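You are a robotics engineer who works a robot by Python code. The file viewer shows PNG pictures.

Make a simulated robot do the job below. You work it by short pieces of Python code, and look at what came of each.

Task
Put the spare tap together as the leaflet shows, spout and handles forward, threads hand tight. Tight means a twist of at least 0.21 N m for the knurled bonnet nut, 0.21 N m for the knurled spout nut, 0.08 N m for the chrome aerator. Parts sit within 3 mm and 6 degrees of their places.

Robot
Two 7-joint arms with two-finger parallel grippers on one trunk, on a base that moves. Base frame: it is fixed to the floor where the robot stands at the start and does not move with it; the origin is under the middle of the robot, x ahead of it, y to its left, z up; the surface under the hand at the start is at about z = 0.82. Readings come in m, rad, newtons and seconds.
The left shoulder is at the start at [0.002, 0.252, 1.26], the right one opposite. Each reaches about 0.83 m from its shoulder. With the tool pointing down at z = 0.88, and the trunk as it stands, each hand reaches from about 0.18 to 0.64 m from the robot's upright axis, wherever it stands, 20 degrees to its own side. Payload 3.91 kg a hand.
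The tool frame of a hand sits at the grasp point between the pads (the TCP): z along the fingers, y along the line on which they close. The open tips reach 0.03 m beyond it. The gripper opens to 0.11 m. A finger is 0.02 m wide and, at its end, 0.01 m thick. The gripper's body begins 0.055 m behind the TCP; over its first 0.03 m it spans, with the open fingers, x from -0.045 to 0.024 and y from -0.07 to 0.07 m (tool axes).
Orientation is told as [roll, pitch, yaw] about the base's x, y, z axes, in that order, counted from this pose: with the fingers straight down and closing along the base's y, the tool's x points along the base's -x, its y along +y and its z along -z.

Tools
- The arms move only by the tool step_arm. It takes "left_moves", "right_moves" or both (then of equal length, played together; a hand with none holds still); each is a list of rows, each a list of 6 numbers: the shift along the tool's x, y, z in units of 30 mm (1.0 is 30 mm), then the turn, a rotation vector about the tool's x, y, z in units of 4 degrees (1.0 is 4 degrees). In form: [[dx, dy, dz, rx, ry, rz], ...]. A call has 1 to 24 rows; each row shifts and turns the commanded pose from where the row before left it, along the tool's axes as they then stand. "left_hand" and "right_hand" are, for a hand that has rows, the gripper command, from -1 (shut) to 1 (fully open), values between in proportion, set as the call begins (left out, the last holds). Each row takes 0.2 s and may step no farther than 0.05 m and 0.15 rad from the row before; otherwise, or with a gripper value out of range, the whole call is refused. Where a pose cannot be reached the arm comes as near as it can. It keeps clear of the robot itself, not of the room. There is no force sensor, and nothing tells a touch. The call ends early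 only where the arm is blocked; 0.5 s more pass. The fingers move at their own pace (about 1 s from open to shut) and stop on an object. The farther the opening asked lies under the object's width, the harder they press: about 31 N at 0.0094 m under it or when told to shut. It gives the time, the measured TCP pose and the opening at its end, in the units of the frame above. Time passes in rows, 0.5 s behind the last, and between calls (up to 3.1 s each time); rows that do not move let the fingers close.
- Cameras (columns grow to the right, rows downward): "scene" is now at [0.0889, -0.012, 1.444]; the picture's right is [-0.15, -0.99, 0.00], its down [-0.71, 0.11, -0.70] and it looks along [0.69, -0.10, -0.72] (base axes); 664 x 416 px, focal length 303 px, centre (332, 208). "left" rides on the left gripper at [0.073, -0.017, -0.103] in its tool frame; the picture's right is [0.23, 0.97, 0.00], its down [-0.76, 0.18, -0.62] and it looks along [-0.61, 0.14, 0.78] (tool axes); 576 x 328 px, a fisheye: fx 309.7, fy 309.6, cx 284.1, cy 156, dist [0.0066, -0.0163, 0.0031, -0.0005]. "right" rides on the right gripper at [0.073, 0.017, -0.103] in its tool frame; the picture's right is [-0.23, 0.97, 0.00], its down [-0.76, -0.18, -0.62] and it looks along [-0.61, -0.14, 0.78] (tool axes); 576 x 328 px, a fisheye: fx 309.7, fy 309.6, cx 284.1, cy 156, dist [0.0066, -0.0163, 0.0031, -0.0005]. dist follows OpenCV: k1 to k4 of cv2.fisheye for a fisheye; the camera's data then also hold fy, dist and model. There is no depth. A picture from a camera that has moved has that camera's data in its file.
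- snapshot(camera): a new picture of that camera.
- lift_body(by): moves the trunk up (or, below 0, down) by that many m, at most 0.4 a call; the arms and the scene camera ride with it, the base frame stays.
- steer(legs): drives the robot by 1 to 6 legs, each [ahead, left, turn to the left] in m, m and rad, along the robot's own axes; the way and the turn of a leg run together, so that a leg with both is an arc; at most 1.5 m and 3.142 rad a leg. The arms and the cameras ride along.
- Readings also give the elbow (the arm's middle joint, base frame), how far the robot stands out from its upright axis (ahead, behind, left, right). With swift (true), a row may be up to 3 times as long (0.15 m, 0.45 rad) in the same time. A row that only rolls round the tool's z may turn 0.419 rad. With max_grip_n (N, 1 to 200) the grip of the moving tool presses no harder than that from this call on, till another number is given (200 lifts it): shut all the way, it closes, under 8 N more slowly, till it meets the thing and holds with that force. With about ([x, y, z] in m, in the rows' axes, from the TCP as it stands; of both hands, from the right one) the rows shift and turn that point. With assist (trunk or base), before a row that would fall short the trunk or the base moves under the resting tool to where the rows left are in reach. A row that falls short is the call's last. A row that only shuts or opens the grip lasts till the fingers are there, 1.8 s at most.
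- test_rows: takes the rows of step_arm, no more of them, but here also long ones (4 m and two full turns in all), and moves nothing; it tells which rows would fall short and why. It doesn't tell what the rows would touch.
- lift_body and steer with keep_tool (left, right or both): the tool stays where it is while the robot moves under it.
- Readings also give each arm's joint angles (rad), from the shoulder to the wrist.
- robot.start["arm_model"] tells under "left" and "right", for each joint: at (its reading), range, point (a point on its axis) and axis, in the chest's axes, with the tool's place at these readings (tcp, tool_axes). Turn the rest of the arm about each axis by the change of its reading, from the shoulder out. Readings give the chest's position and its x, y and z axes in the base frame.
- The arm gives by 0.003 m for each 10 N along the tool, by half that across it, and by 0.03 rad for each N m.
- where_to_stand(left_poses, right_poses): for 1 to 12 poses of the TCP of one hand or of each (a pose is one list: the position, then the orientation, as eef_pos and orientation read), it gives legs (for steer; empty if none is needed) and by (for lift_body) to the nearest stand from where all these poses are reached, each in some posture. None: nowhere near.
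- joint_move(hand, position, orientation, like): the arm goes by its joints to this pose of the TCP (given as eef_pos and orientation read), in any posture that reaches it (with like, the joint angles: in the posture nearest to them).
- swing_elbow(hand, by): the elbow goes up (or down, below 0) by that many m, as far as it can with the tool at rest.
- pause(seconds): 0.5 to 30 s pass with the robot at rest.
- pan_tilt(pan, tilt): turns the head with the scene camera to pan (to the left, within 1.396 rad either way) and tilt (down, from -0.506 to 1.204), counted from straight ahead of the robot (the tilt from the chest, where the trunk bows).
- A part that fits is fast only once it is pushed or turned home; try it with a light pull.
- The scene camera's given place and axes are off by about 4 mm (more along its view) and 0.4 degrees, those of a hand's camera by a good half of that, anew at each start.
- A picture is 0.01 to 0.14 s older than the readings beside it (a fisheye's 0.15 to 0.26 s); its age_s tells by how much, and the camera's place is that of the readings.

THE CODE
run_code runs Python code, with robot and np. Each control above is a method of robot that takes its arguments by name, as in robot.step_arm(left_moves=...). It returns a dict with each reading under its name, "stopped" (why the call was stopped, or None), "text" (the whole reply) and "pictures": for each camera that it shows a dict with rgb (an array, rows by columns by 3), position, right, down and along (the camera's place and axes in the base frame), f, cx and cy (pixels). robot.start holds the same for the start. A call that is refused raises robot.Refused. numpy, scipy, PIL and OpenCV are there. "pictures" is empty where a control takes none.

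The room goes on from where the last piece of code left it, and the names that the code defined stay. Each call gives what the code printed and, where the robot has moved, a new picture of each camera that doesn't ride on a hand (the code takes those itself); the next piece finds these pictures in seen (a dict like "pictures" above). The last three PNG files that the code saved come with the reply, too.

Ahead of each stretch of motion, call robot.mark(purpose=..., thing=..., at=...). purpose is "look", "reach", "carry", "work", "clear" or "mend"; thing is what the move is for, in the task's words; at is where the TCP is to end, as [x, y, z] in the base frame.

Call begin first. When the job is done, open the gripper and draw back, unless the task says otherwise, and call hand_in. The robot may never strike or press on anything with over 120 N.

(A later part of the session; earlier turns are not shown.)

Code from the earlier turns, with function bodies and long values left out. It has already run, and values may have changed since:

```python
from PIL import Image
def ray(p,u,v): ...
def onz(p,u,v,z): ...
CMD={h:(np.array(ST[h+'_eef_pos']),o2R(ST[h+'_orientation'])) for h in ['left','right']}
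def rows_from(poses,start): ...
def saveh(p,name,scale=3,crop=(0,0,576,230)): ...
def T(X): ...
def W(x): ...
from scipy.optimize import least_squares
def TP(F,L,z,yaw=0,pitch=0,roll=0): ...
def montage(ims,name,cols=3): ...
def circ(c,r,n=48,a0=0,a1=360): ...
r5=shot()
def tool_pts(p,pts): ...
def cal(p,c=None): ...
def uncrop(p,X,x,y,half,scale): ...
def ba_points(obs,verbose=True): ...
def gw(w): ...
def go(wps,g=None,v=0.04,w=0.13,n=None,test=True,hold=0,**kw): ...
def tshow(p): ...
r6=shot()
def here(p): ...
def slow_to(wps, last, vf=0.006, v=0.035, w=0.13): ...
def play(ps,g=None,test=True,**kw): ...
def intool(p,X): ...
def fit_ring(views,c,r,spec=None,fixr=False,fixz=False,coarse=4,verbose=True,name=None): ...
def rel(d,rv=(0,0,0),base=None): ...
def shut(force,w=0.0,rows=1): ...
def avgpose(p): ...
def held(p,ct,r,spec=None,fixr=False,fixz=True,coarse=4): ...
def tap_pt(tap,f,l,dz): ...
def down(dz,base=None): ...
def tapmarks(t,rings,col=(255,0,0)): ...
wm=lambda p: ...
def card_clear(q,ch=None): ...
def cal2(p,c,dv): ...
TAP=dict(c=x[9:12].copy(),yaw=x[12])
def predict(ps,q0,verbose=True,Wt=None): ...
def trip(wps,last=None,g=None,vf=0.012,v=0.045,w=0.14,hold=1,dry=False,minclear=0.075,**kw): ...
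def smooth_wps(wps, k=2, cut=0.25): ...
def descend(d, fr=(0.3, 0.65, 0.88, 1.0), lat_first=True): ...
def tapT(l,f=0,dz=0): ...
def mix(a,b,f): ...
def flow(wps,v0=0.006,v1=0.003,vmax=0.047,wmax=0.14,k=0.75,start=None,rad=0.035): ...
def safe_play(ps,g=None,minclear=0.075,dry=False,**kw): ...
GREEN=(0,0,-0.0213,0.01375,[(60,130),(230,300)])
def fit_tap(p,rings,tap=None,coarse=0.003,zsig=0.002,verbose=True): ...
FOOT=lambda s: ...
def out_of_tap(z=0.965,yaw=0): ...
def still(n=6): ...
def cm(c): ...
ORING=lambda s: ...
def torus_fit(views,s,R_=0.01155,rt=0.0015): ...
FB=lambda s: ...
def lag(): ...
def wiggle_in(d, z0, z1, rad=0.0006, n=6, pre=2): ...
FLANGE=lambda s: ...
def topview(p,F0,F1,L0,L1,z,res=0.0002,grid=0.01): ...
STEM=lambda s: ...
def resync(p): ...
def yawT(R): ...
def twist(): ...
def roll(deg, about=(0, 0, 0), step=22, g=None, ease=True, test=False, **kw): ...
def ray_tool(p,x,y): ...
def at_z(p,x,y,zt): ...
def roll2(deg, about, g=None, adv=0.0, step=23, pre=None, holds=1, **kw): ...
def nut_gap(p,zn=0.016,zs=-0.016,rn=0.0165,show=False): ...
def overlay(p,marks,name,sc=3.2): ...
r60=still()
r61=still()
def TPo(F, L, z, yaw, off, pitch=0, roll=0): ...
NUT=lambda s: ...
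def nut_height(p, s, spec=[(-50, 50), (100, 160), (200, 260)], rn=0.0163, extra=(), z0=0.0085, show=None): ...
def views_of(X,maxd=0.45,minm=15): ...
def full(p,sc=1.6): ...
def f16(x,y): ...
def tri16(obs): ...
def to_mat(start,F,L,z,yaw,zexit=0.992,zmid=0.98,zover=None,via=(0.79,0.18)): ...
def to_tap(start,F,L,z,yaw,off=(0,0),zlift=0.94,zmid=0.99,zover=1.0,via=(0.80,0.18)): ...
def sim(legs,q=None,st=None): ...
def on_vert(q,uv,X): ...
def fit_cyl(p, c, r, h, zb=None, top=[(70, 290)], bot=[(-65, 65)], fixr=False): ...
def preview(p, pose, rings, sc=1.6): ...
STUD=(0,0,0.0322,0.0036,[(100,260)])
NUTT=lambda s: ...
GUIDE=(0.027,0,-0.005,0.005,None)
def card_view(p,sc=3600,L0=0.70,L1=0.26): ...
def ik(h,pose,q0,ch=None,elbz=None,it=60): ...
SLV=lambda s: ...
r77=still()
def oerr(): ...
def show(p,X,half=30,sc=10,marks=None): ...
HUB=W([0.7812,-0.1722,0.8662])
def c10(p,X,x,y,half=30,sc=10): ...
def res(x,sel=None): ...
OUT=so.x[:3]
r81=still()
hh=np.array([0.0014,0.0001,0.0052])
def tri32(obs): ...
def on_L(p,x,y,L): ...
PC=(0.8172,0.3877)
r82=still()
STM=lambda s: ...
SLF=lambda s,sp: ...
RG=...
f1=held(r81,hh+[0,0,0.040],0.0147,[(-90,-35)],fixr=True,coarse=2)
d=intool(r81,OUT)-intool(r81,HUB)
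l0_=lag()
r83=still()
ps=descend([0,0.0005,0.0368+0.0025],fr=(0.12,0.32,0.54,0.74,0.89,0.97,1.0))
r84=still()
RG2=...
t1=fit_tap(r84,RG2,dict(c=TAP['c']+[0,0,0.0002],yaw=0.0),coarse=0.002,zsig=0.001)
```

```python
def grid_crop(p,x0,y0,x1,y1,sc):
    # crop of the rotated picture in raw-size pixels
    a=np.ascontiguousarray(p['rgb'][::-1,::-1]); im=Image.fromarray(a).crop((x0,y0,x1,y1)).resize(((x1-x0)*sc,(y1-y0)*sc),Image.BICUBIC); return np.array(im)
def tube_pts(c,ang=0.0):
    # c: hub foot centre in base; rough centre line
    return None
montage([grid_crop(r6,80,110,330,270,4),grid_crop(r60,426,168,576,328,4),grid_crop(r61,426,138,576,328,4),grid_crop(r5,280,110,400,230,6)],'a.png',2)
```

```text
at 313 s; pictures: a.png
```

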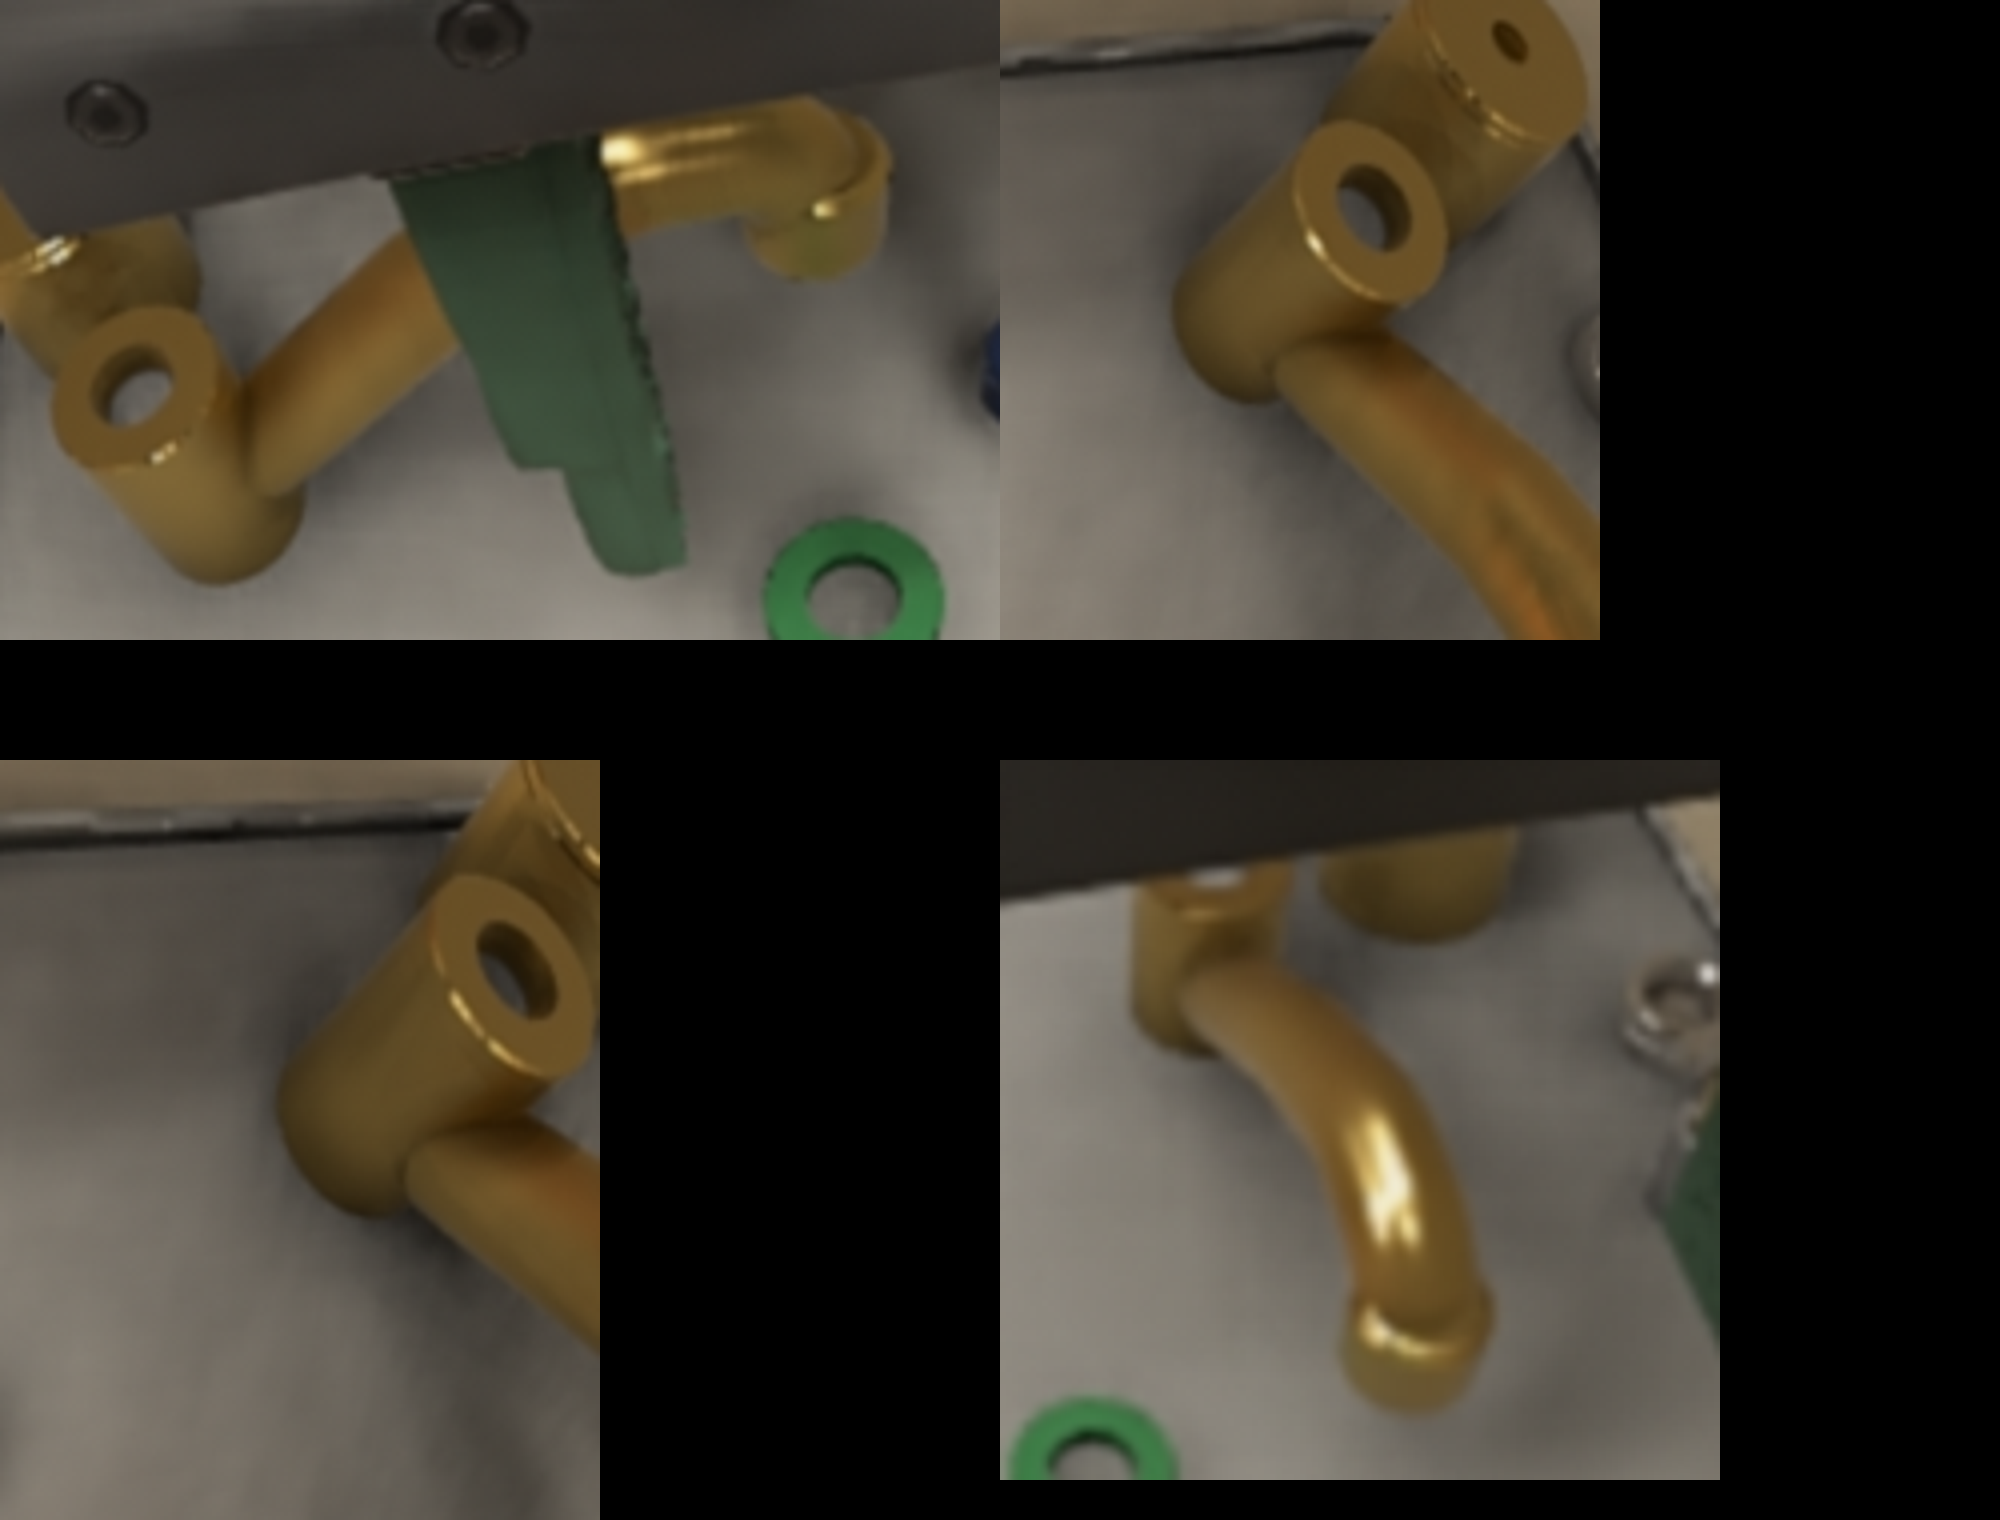

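```python
def gc(x0,y0,sc,x,y): return (575-(x0+(x+0.5)/sc-0.5),327-(y0+(y+0.5)/sc-0.5))
sil=[(r6,[gc(80,110,4,*p) for p in [(262,372),(330,300),(400,238),(300,482),(380,410),(455,352),(640,238),(700,226),(735,220)]]),
     (r60,[gc(426,168,4,x-1000,y) for x,y in [(1400,340),(1470,400),(1540,460),(1595,520),(1290,400),(1380,490),(1450,560),(1505,635)]]),
     (r61,[gc(426,138,4,x,y-760) for x,y in [(540,1122),(598,1160),(430,1210),(520,1285),(598,1352)]]),
     (r5,[gc(280,110,6,x-1000,y-760) for x,y in [(1290,970),(1360,1025),(1420,1090),(1455,1160),(1475,1250),(1200,1030),(1270,1090),(1320,1160),(1345,1240),(1352,1275)]])]
from scipy.interpolate import CubicSpline
Sk=np.array([0.005,0.03,0.06,0.085,0.11]); Ss=np.linspace(0.0,0.112,120); H0=T(HUB); dirv=(T(OUT)-H0)*[1,1,0]; dirv/=np.linalg.norm(dirv)
def cl(z): 
    zz=CubicSpline(Sk,z)(Ss); return np.array([W([H0[0]+dirv[0]*s,H0[1]+dirv[1]*s,0.826+h]) for s,h in zip(Ss,zz)]),zz
def res(x):
    C,_=cl(x[:5]); out=[]
    for p,pts in sil:
        q=cal(p); o=np.array(q['position'])
        for uv in pts:
            d=ray(q,*uv); V=C-o; out.append((np.linalg.norm(V-np.outer(V@d,d),axis=1).min()-x[5])*1000)
    return np.r_[out,(x[4]-0.05)*100]
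so=least_squares(res,[0.012,0.032,0.052,0.058,0.05,0.009],x_scale=0.001); print(np.round(so.x,4),np.round(so.fun,1))
C,zz=cl(so.x[:5]); rho=so.x[5]; TUBE=np.c_[Ss,zz-0.0213]
for s in (0.015,0.02,0.025,0.03,0.035,0.04,0.05,0.06,0.07,0.08,0.09,0.1,0.11):
    m=np.abs(Ss-s)<rho; h=np.sqrt(rho**2-(Ss[m]-s)**2); print(s,'top dz',round((TUBE[m,1]+h).max(),4),'under dz',round((TUBE[m,1]-h).min(),4))
```

```text
[0.0151 0.0292 0.0501 0.058  0.0521 0.0092] [-3.  -2.3 -2.8  2.3  1.3  2.1  1.5  2.   1.8  1.1  0.8  0.6  0.1 -0.9 -1.3 -1.1 -0.3  0.3  0.4 -0.7 -1.  -0.5  1.4  0.5  2.   2.2  1.  -1.3 -1.2
 -2.1 -1.5 -1.1  0.2]
0.015 top dz 0.0088 under dz -0.0122
0.02 top dz 0.0121 under dz -0.0096
0.025 top dz 0.0157 under dz -0.0067
0.03 top dz 0.0193 under dz -0.0034
0.035 top dz 0.0231 under dz 0.0001
0.04 top dz 0.0268 under dz 0.0038
0.05 top dz 0.0336 under dz 0.0113
0.06 top dz 0.0392 under dz 0.0181
0.07 top dz 0.0432 under dz 0.0235
0.08 top dz 0.0455 under dz 0.0268
0.09 top dz 0.0459 under dz 0.0275
0.1 top dz 0.0445 under dz 0.0253
0.11 top dz 0.0411 under dz 0.0207
at 313 s; pictures: none, as the robot has not moved
```

```python
CMD['right']=(CMD['right'][0]+W([0.0022,0,0])-W([0,0,0]),CMD['right'][1])
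robot.mark(purpose='clear',thing='spout',at=[float(x) for x in W([PC[0],PC[1],0.99])])
play([rel([-0.0008,0,-0.0035])],g=0.034,test=False); print(lag(),oerr())
r85=still(); saveh(r85,'b.png',3.2)
c=T(CMD['right'][0])
up=[(CMD['right'][0]+[0,0,dz],CMD['right'][1]) for dz in (0.004,0.013,0.028)]
ps=up+flow([TP(c[0],c[1],0.998,12),TP(0.785,0.24,0.98,62),TP(0.718,0.104,0.93,108),TP(0.718,0.104,0.895,110)],start=up[-1],v0=0.025); ps+=[ps[-1]]
print(np.array([np.r_[T(p[0]),yawT(p[1])] for p in ps]).round(3))
safe_play(ps,dry=True); print(robot.test_rows(right_moves=rows_from(ps[:24],CMD['right']))['text'])
```

```text
t 313.7 T [0.8196 0.3872 0.92  ] w 0.0338 q [ 1.25  1.01 -1.33  1.22  1.4  -1.35  1.11] elbT [0.669 0.123 1.177]
0.000917828232474327 (array([-0.003 ,  0.001 , -0.0037]), array([-0.0029,  0.0012, -0.0029]), array([-0.0003, -0.    ,  0.0013]), array([0.0002, 0.0016, 0.0005]))
[[  0.82    0.387   0.923   2.   ]
 [  0.82    0.387   0.932   2.   ]
 [  0.82    0.387   0.947   2.   ]
 [  0.82    0.386   0.968   6.614]
 [  0.817   0.374   0.986  14.323]
 [  0.812   0.355   0.99   22.09 ]
 [  0.807   0.334   0.991  29.857]
 [  0.802   0.312   0.989  37.624]
 [  0.796   0.289   0.985  45.39 ]
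 [  0.789   0.266   0.982  53.157]
 [  0.782   0.243   0.977  60.924]
 [  0.773   0.22    0.971  68.691]
 [  0.763   0.197   0.964  76.458]
 [  0.753   0.174   0.956  84.225]
 [  0.741   0.151   0.947  91.992]
 [  0.73    0.129   0.936  99.759]
 [  0.721   0.11    0.921 106.6  ]
 [  0.718   0.104   0.906 109.371]
 [  0.718   0.104   0.898 109.814]
 [  0.718   0.104   0.895 110.   ]
 [  0.718   0.104   0.895 110.   ]]
end q [ 1.04  1.81 -1.64  1.94  1.44 -0.86 -0.78] elb [ 0.594 -0.093  1.288] min clear 0.111 at row 0 max j2 1.84 min margin [1.62 0.72 0.93 0.54 1.35 0.52 1.87] err 0.0
rows 21
every row is in reach
at 314 s; pictures: scene, b.png
```

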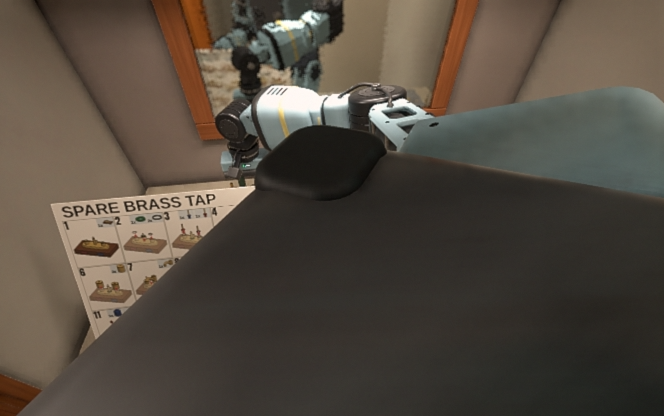

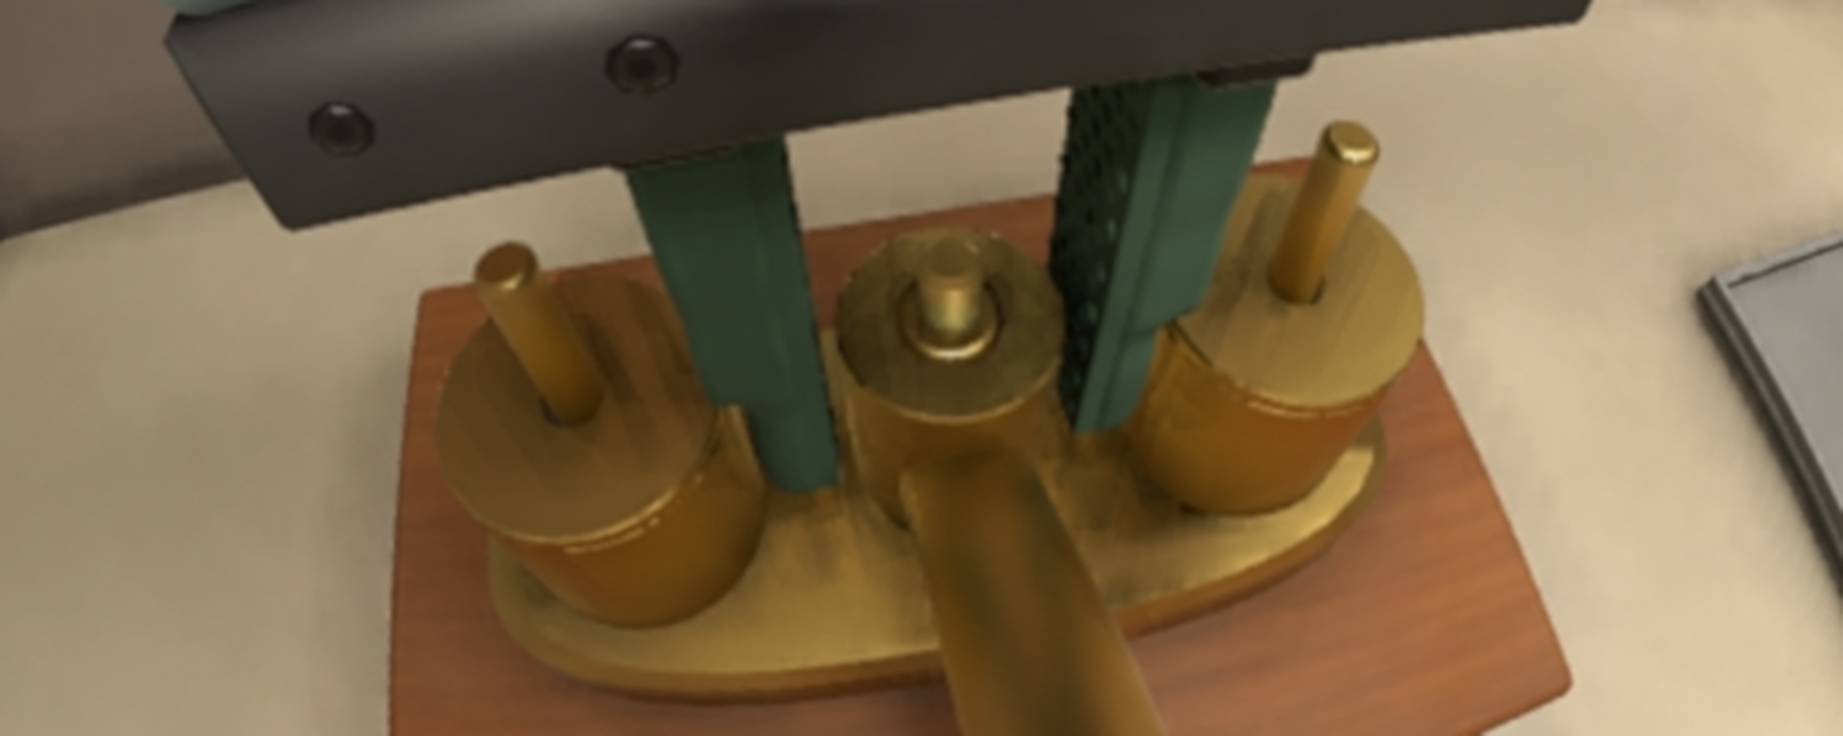

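```python
robot.mark(purpose='reach',thing='knurled spout nut',at=[float(x) for x in W([0.718,0.104,0.861])])
safe_play(ps)
r86=still(); saveh(r86,'a.png',3.2); print(oerr())
Image.fromarray(show(r86,W([0.718,0.104,0.836]),40,12)).save('b.png')
```

```text
end q [ 1.04  1.81 -1.64  1.94  1.44 -0.86 -0.78] elb [ 0.594 -0.093  1.288] min clear 0.111 at row 0 max j2 1.84 min margin [1.62 0.72 0.93 0.54 1.35 0.52 1.87] err 0.0
rows 21
t 318.6 T [0.7183 0.1039 0.8955] w 0.0338 q [ 1.05  1.8  -1.66  1.93  1.44 -0.87 -0.78] elbT [ 0.596 -0.096  1.286]
(array([-0.001 , -0.002 , -0.0017]), array([-0.0002, -0.0022, -0.0008]), array([0.0003, 0.    , 0.0007]), array([-0.0017, -0.0009,  0.0017]))
at 319 s; pictures: scene, a.png, b.png
```

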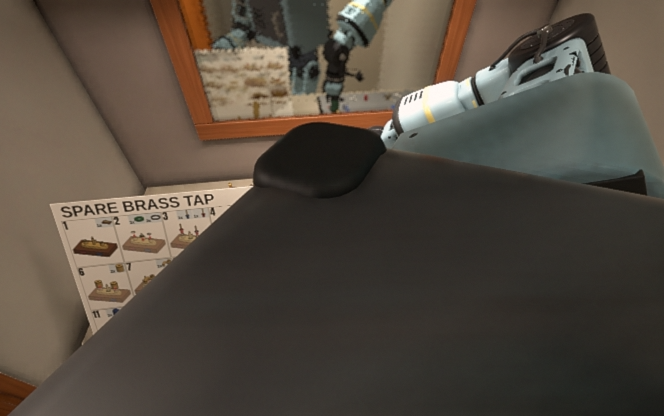

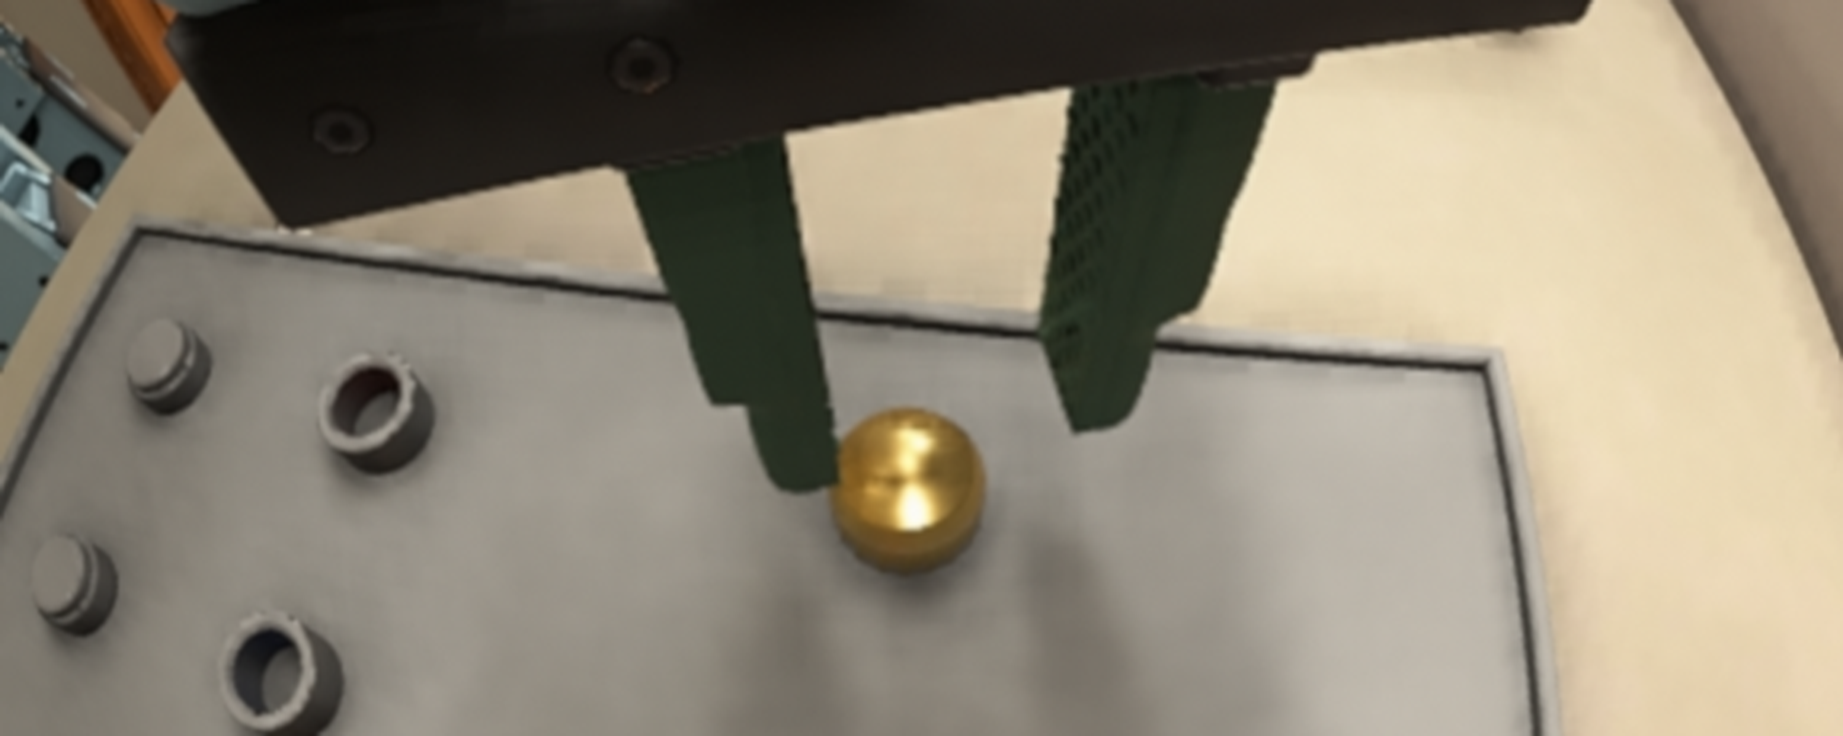

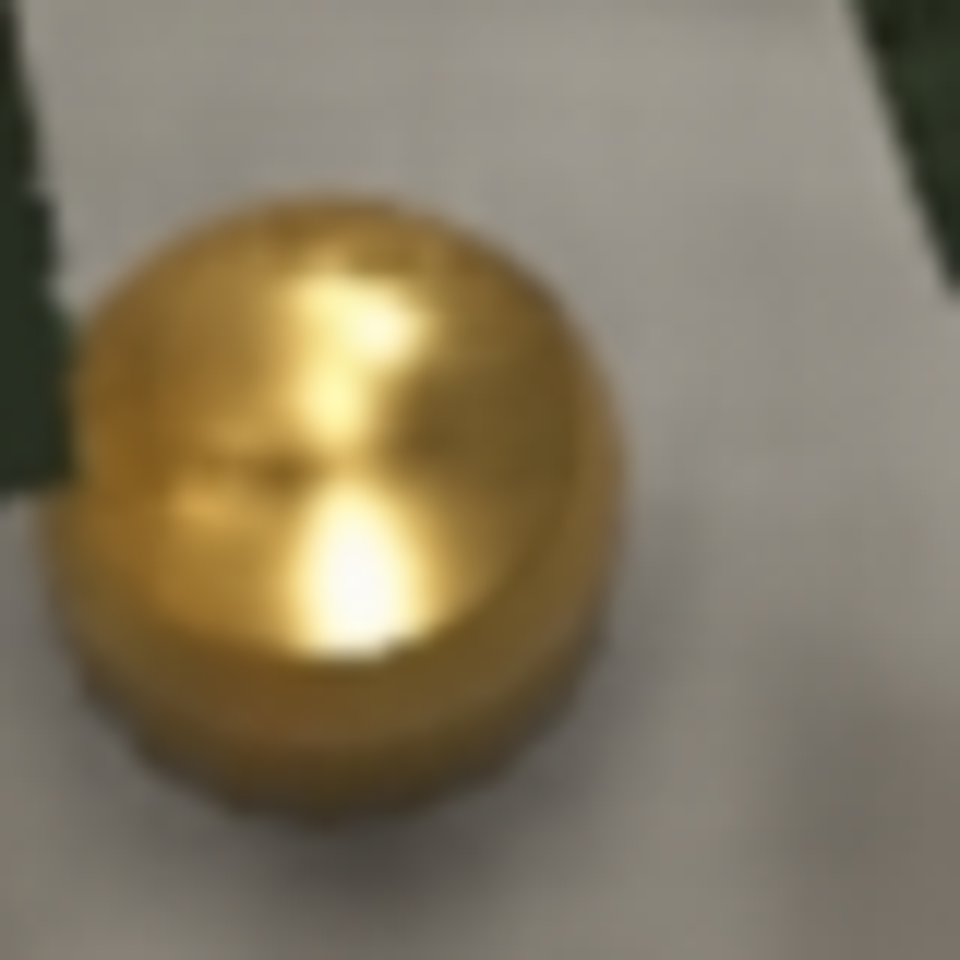

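```python
N0=W([0.718,0.104,0.836]); q=cal(r86)
c12=lambda x,y:c10(r86,N0,x,y,40,12)
foot=[(75,670),(150,765),(240,812),(330,824),(430,805),(520,750),(600,640)]
P=np.array([onz(q,*c12(*p),0.826) for p in foot])
side=[(35,530),(626,470)]
def res(x):
    o=[(np.linalg.norm(P[:,:2]-x[:2],axis=1)-x[2])*1000]
    for pt in side:
        d=ray(q,*c12(*pt)); n=np.cross(d,[0,0,1]); n/=np.linalg.norm(n); o.append([(abs((np.r_[x[:2],0.83]-q['position'])@n)-x[2])*1000])
    return np.concatenate(o)
so=least_squares(res,np.r_[P[:,:2].mean(0),0.013],x_scale=0.001); NB=np.r_[so.x[:2],0.826]; print(T(NB),so.x[2],np.round(so.fun,1),intool(r86,NB))
print('apex',T(on_vert(q,c12(340,465),NB)))
for pt,rr in (((335,742),so.x[2]),((345,662),0.012)):
    o=np.array(q['position']); d=ray(q,*c12(*pt)); s=((NB[:2]-o[:2])@d[:2]/np.linalg.norm(d[:2])-rr)/np.linalg.norm(d[:2]); print('edge z',(o+s*d)[2])
montage([show(r86,N0,40,10,[(circ(NB,so.x[2],36),(0,255,255)),(circ(NB+[0,0,0.011],so.x[2],36),(255,0,0)),(circ(NB+[0,0,0.016],0.012,36),(0,255,0))]),show(r77,NB+[0,0,0.008],20,20,[(circ(NB,so.x[2],36),(0,255,255)),(circ(NB+[0,0,0.011],so.x[2],36),(255,0,0)),(circ(NB+[0,0,0.016],0.012,36),(0,255,0))])],'a.png')
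```

```text
[0.7112 0.1028 0.826 ] 0.014013270954119719 [-0.1  0.   0.1  0.1 -0.  -0.2  0.  -0.   0.1] [-0.0013  0.0065  0.0694]
apex [0.7119 0.1029 0.8374]
edge z 0.8373742819964858
edge z 0.8422173521138054
at 319 s; pictures: a.png
```

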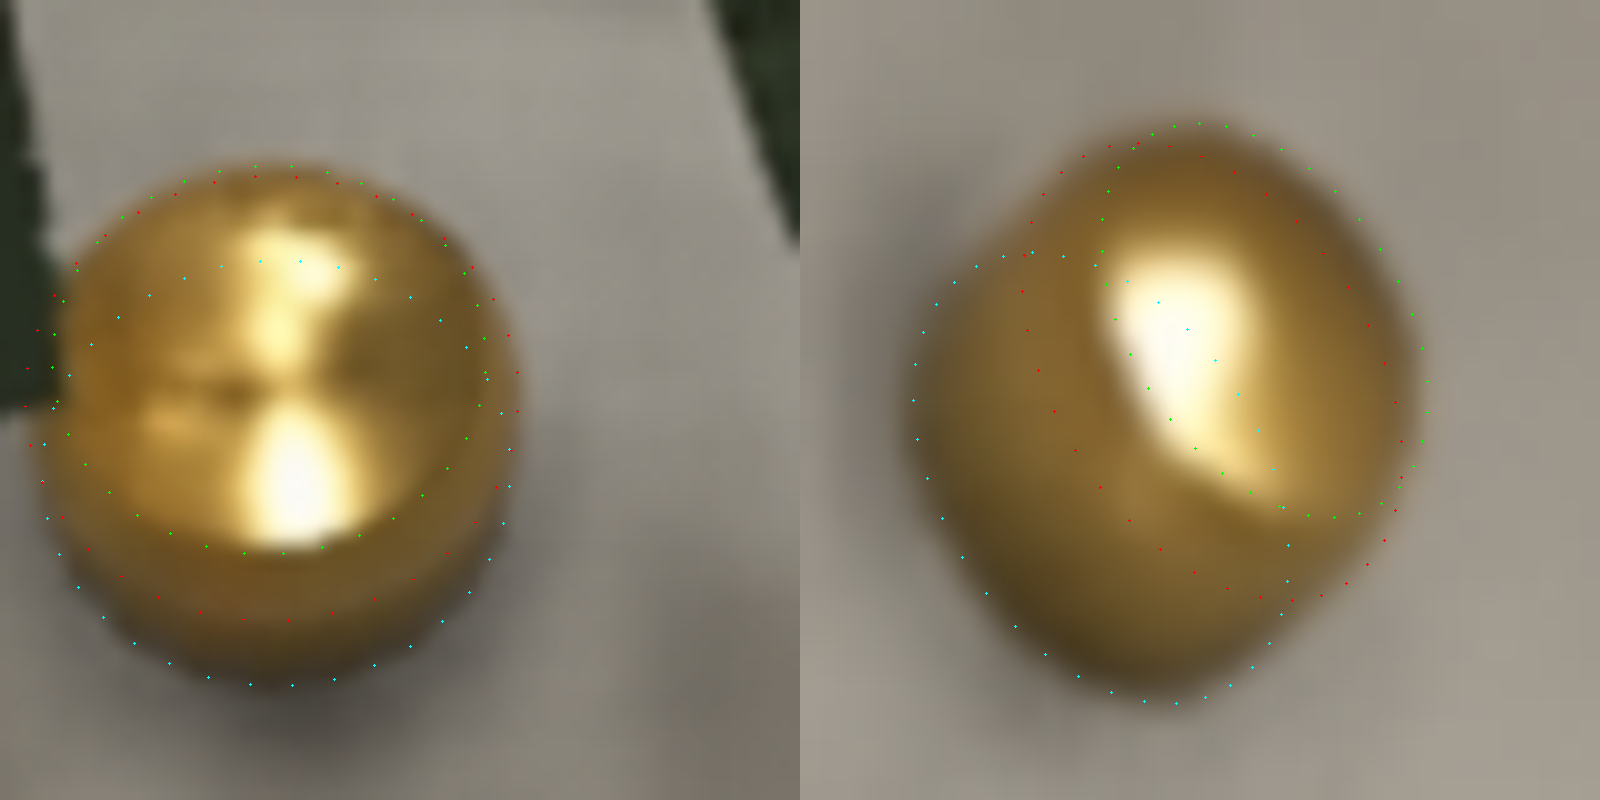

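```python
ps=descend([-0.0013,0.0062,0.0694-0.0327]); play(ps+[ps[-1]],g=0.040); shut(15)
r87=still(); saveh(r87,'a.png',3.2); print(lag(),oerr())
zf=intool(r87,NB)[2]; print('foot by place',intool(r87,NB))
f1=held(r87,[0,0.0003,zf],0.014,[(-60,60)],fixr=True,coarse=3); f2=held(r87,[0,0.0003,zf-0.016],0.012,[(130,230)],fixr=True,coarse=3)
Image.fromarray(show(r87,tool_pts(r87,[0,0,0.024]),45,10,[(circ(tool_pts(r87,f1[0]),0.014,36),(0,255,255)),(circ(tool_pts(r87,f1[0]-[0,0,0.011]),0.014,36),(255,0,0)),(circ(tool_pts(r87,f1[0]-[0,0,0.016]),0.012,36),(0,255,0))])).save('b.png')
```

```text
t 320.2 T [0.7114 0.1017 0.8579] w 0.0396 q [ 1.    1.73 -1.71  1.88  1.39 -0.77 -0.74] elbT [ 0.605 -0.083  1.272]
t 321.2 T [0.7115 0.1016 0.8581] w 0.0271 q [ 1.    1.73 -1.71  1.88  1.39 -0.77 -0.74] elbT [ 0.605 -0.083  1.272]
0.0006375970686043342 (array([ 0.001 , -0.002 , -0.0017]), array([ 0.0006, -0.0015,  0.0006]), array([-0.0002, -0.0015, -0.0002]), array([-0.0007, -0.0024,  0.0015]))
foot by place [-0.0014  0.0012  0.0316]
held [-0.001   0.0002  0.0316] r 0.014
held [-0.0012  0.0001  0.0156] r 0.012
at 322 s; pictures: scene, a.png, b.png
```

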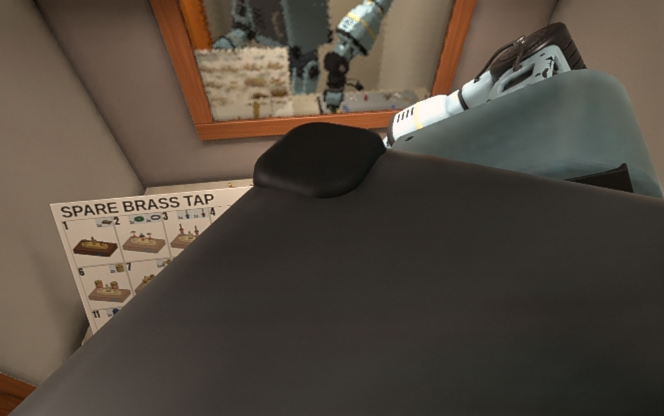

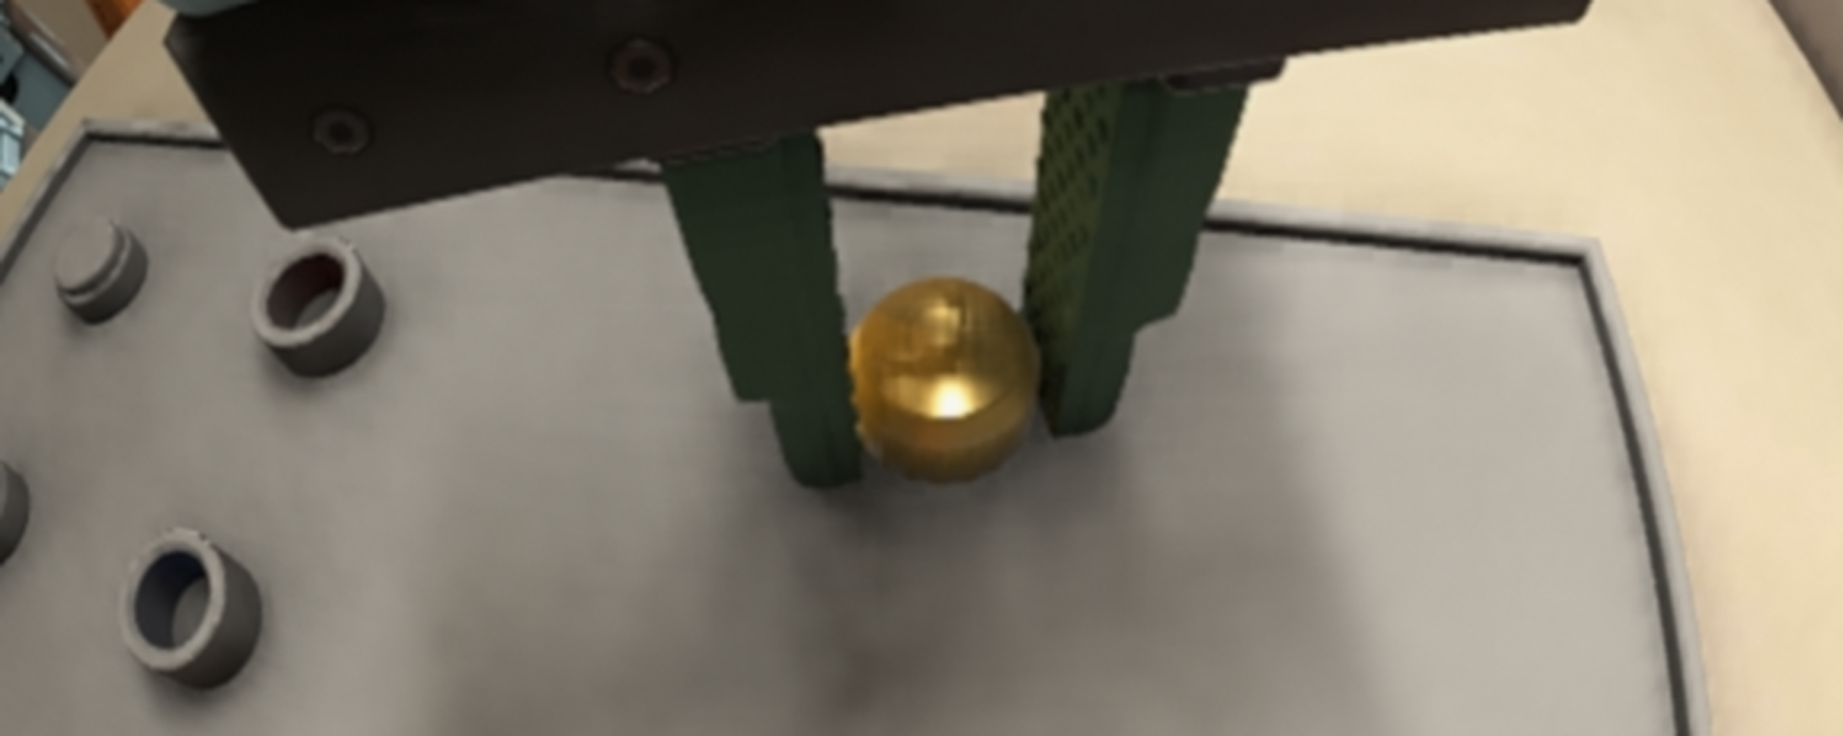

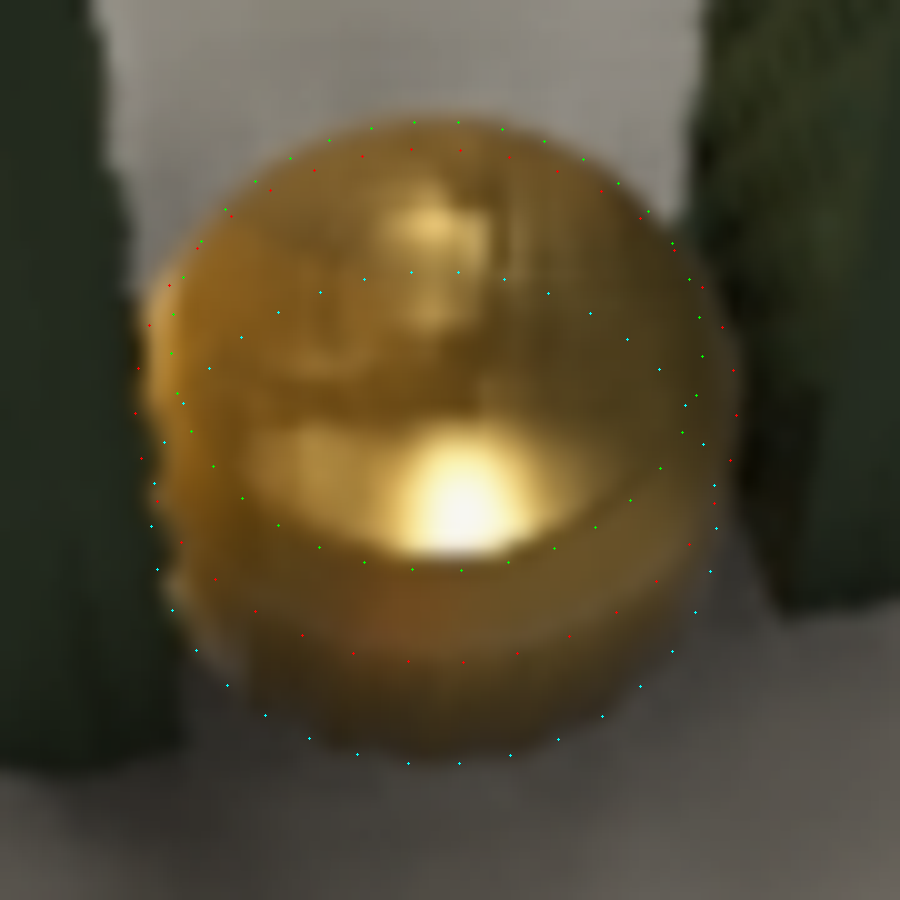

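```python
hn=np.array([-0.001,0.0002,0.0316]); c=T(CMD['right'][0])
def TPy(F,L,z,yaw,off=(0,0)): return TPo(F,L,z,yaw,off)
ps=flow([TP(c[0],c[1],0.915,116),TP(0.79,0.23,0.982,168),TPo(PC[0],PC[1]-0.004,1.0,218,hn),TPo(PC[0],PC[1],0.9630,222,hn)],rad=0.03); ps+=[ps[-1]]
print(np.array([np.r_[T(p[0]),yawT(p[1])] for p in ps]).round(3))
robot.mark(purpose='carry',thing='knurled spout nut',at=[float(x) for x in W([PC[0],PC[1],0.95])])
safe_play(ps)
r88=still()
HUBT=(0,0,0.0190,0.0147,[(-60,60)])
RG=[STM(1),STM(-1),SLV(1),SLV(-1),HUBT]
overlay(r88,tapmarks(TAP,RG+[STUD,GUIDE]),'a.png'); print(oerr())
```

```text
[[   0.712    0.103    0.865  110.682]
 [   0.712    0.103    0.88   112.42 ]
 [   0.717    0.112    0.908  118.289]
 [   0.727    0.128    0.925  126.02 ]
 [   0.739    0.147    0.937  133.751]
 [   0.75     0.165    0.948  141.482]
 [   0.761    0.184    0.957  149.214]
 [   0.772    0.204    0.966  156.945]
 [   0.782    0.224    0.974  164.676]
 [   0.789    0.246    0.981  172.407]
 [   0.796    0.268    0.985 -179.862]
 [   0.801    0.292    0.989 -172.131]
 [   0.805    0.315    0.992 -164.4  ]
 [   0.81     0.339    0.994 -156.668]
 [   0.814    0.362    0.994 -148.937]
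 [   0.817    0.381    0.987 -142.173]
 [   0.818    0.387    0.974 -139.172]
 [   0.818    0.388    0.966 -138.347]
 [   0.818    0.389    0.963 -138.   ]
 [   0.818    0.389    0.963 -138.   ]]
end q [ 1.32  1.04 -1.35  1.25  1.43 -1.43 -2.71] elb [0.671 0.121 1.2  ] min clear 0.13 at row 18 max j2 1.8 min margin [1.62 0.76 0.86 0.56 1.35 0.52 0.29] err 0.0
rows 20
t 326.0 T [0.819  0.3905 0.9636] w 0.027 q [ 1.34  1.05 -1.34  1.27  1.43 -1.44 -2.7 ] elbT [0.674 0.12  1.195]
(array([ 0.003 , -0.003 ,  0.0009]), array([ 0.0018, -0.0041,  0.0001]), array([0.0013, 0.0018, 0.0008]), array([-0.0004,  0.0011,  0.0009]))
at 326 s; pictures: scene, a.png
```

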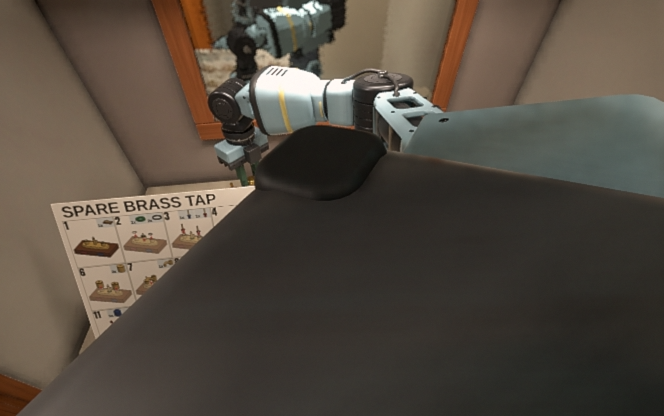

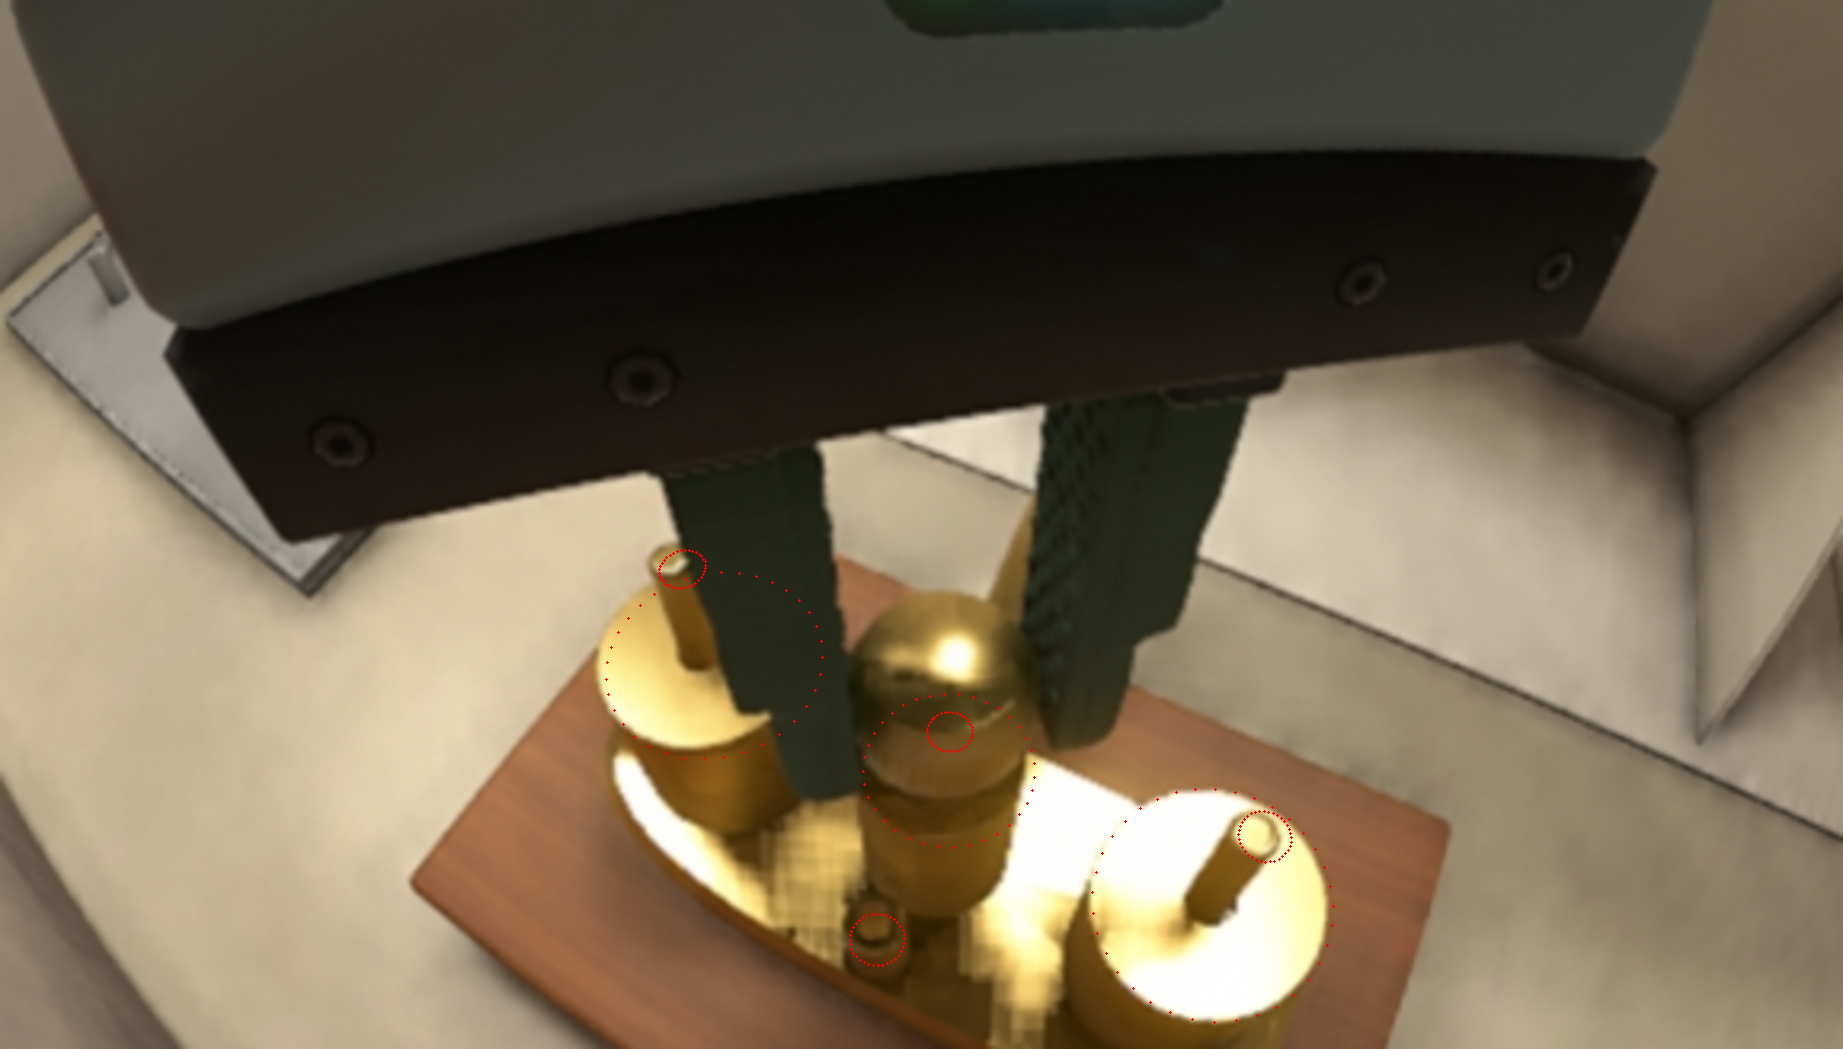

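```python
RG=[(0,0.051,0.0432,0.004,[(80,280)]),(0,-0.051,0.0432,0.004,[(170,290)]),(0,0.051,0.0145,0.0212,[(-60,160),(250,300)]),(0,-0.051,0.0145,0.0212,[(-130,0)]),(0,0,0.0190,0.0147,[(-60,60)]),(0,0,-0.0213,0.0147,[(-10,70)]),SLF(-1,[(-50,20)])]
for zs in (0.002,0.0003):
    t1=fit_tap(r88,RG,dict(c=TAP['c'],yaw=0.0),coarse=0.004,zsig=zs)
    print('stud top',intool(r88,tap_pt(t1,0,0,0.032)),'hub top',intool(r88,tap_pt(t1,0,0,0.019)))
f1=held(r88,hn,0.014,[(-60,60)],fixr=True,coarse=2); f2=held(r88,hn-[0,0,0.0162],0.012,[(130,230)],fixr=True,coarse=2)
c_,r_=fit_ring([r88],tap_pt(t1,0,0,0.019),0.0147,[(-70,70)],fixr=True,fixz=True,coarse=1); print(intool(r88,c_))
overlay(r88,tapmarks(t1,RG+[STUD])+[(circ(tool_pts(r88,f1[0]),0.014,36),(0,255,255))],'a.png')
```

```text
tap T [0.8174 0.3869 0.8961] yaw 0.07 rms [(0.63, 26), (0.63, 15), (0.59, 40), (0.39, 20), (0.77, 9), (0.67, 12), (0.67, 10)]
stud top [-0.0017  0.0002  0.0355] hub top [-0.0017  0.0002  0.0485]
tap T [0.8174 0.3869 0.896 ] yaw 0.07 rms [(0.68, 27), (0.61, 15), (0.59, 40), (0.41, 20), (0.79, 9), (0.67, 12), (0.68, 10)]
stud top [-0.0018  0.0002  0.0356] hub top [-0.0017  0.0002  0.0486]
held [-0.0008  0.0002  0.0316] r 0.014
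held [-0.0011  0.      0.0154] r 0.012
ring T [0.8167 0.3862 0.915 ] r 0.0147 rms [(0.56, 19)]
[-0.0027  0.0003  0.0486]
at 326 s; pictures: a.png
```

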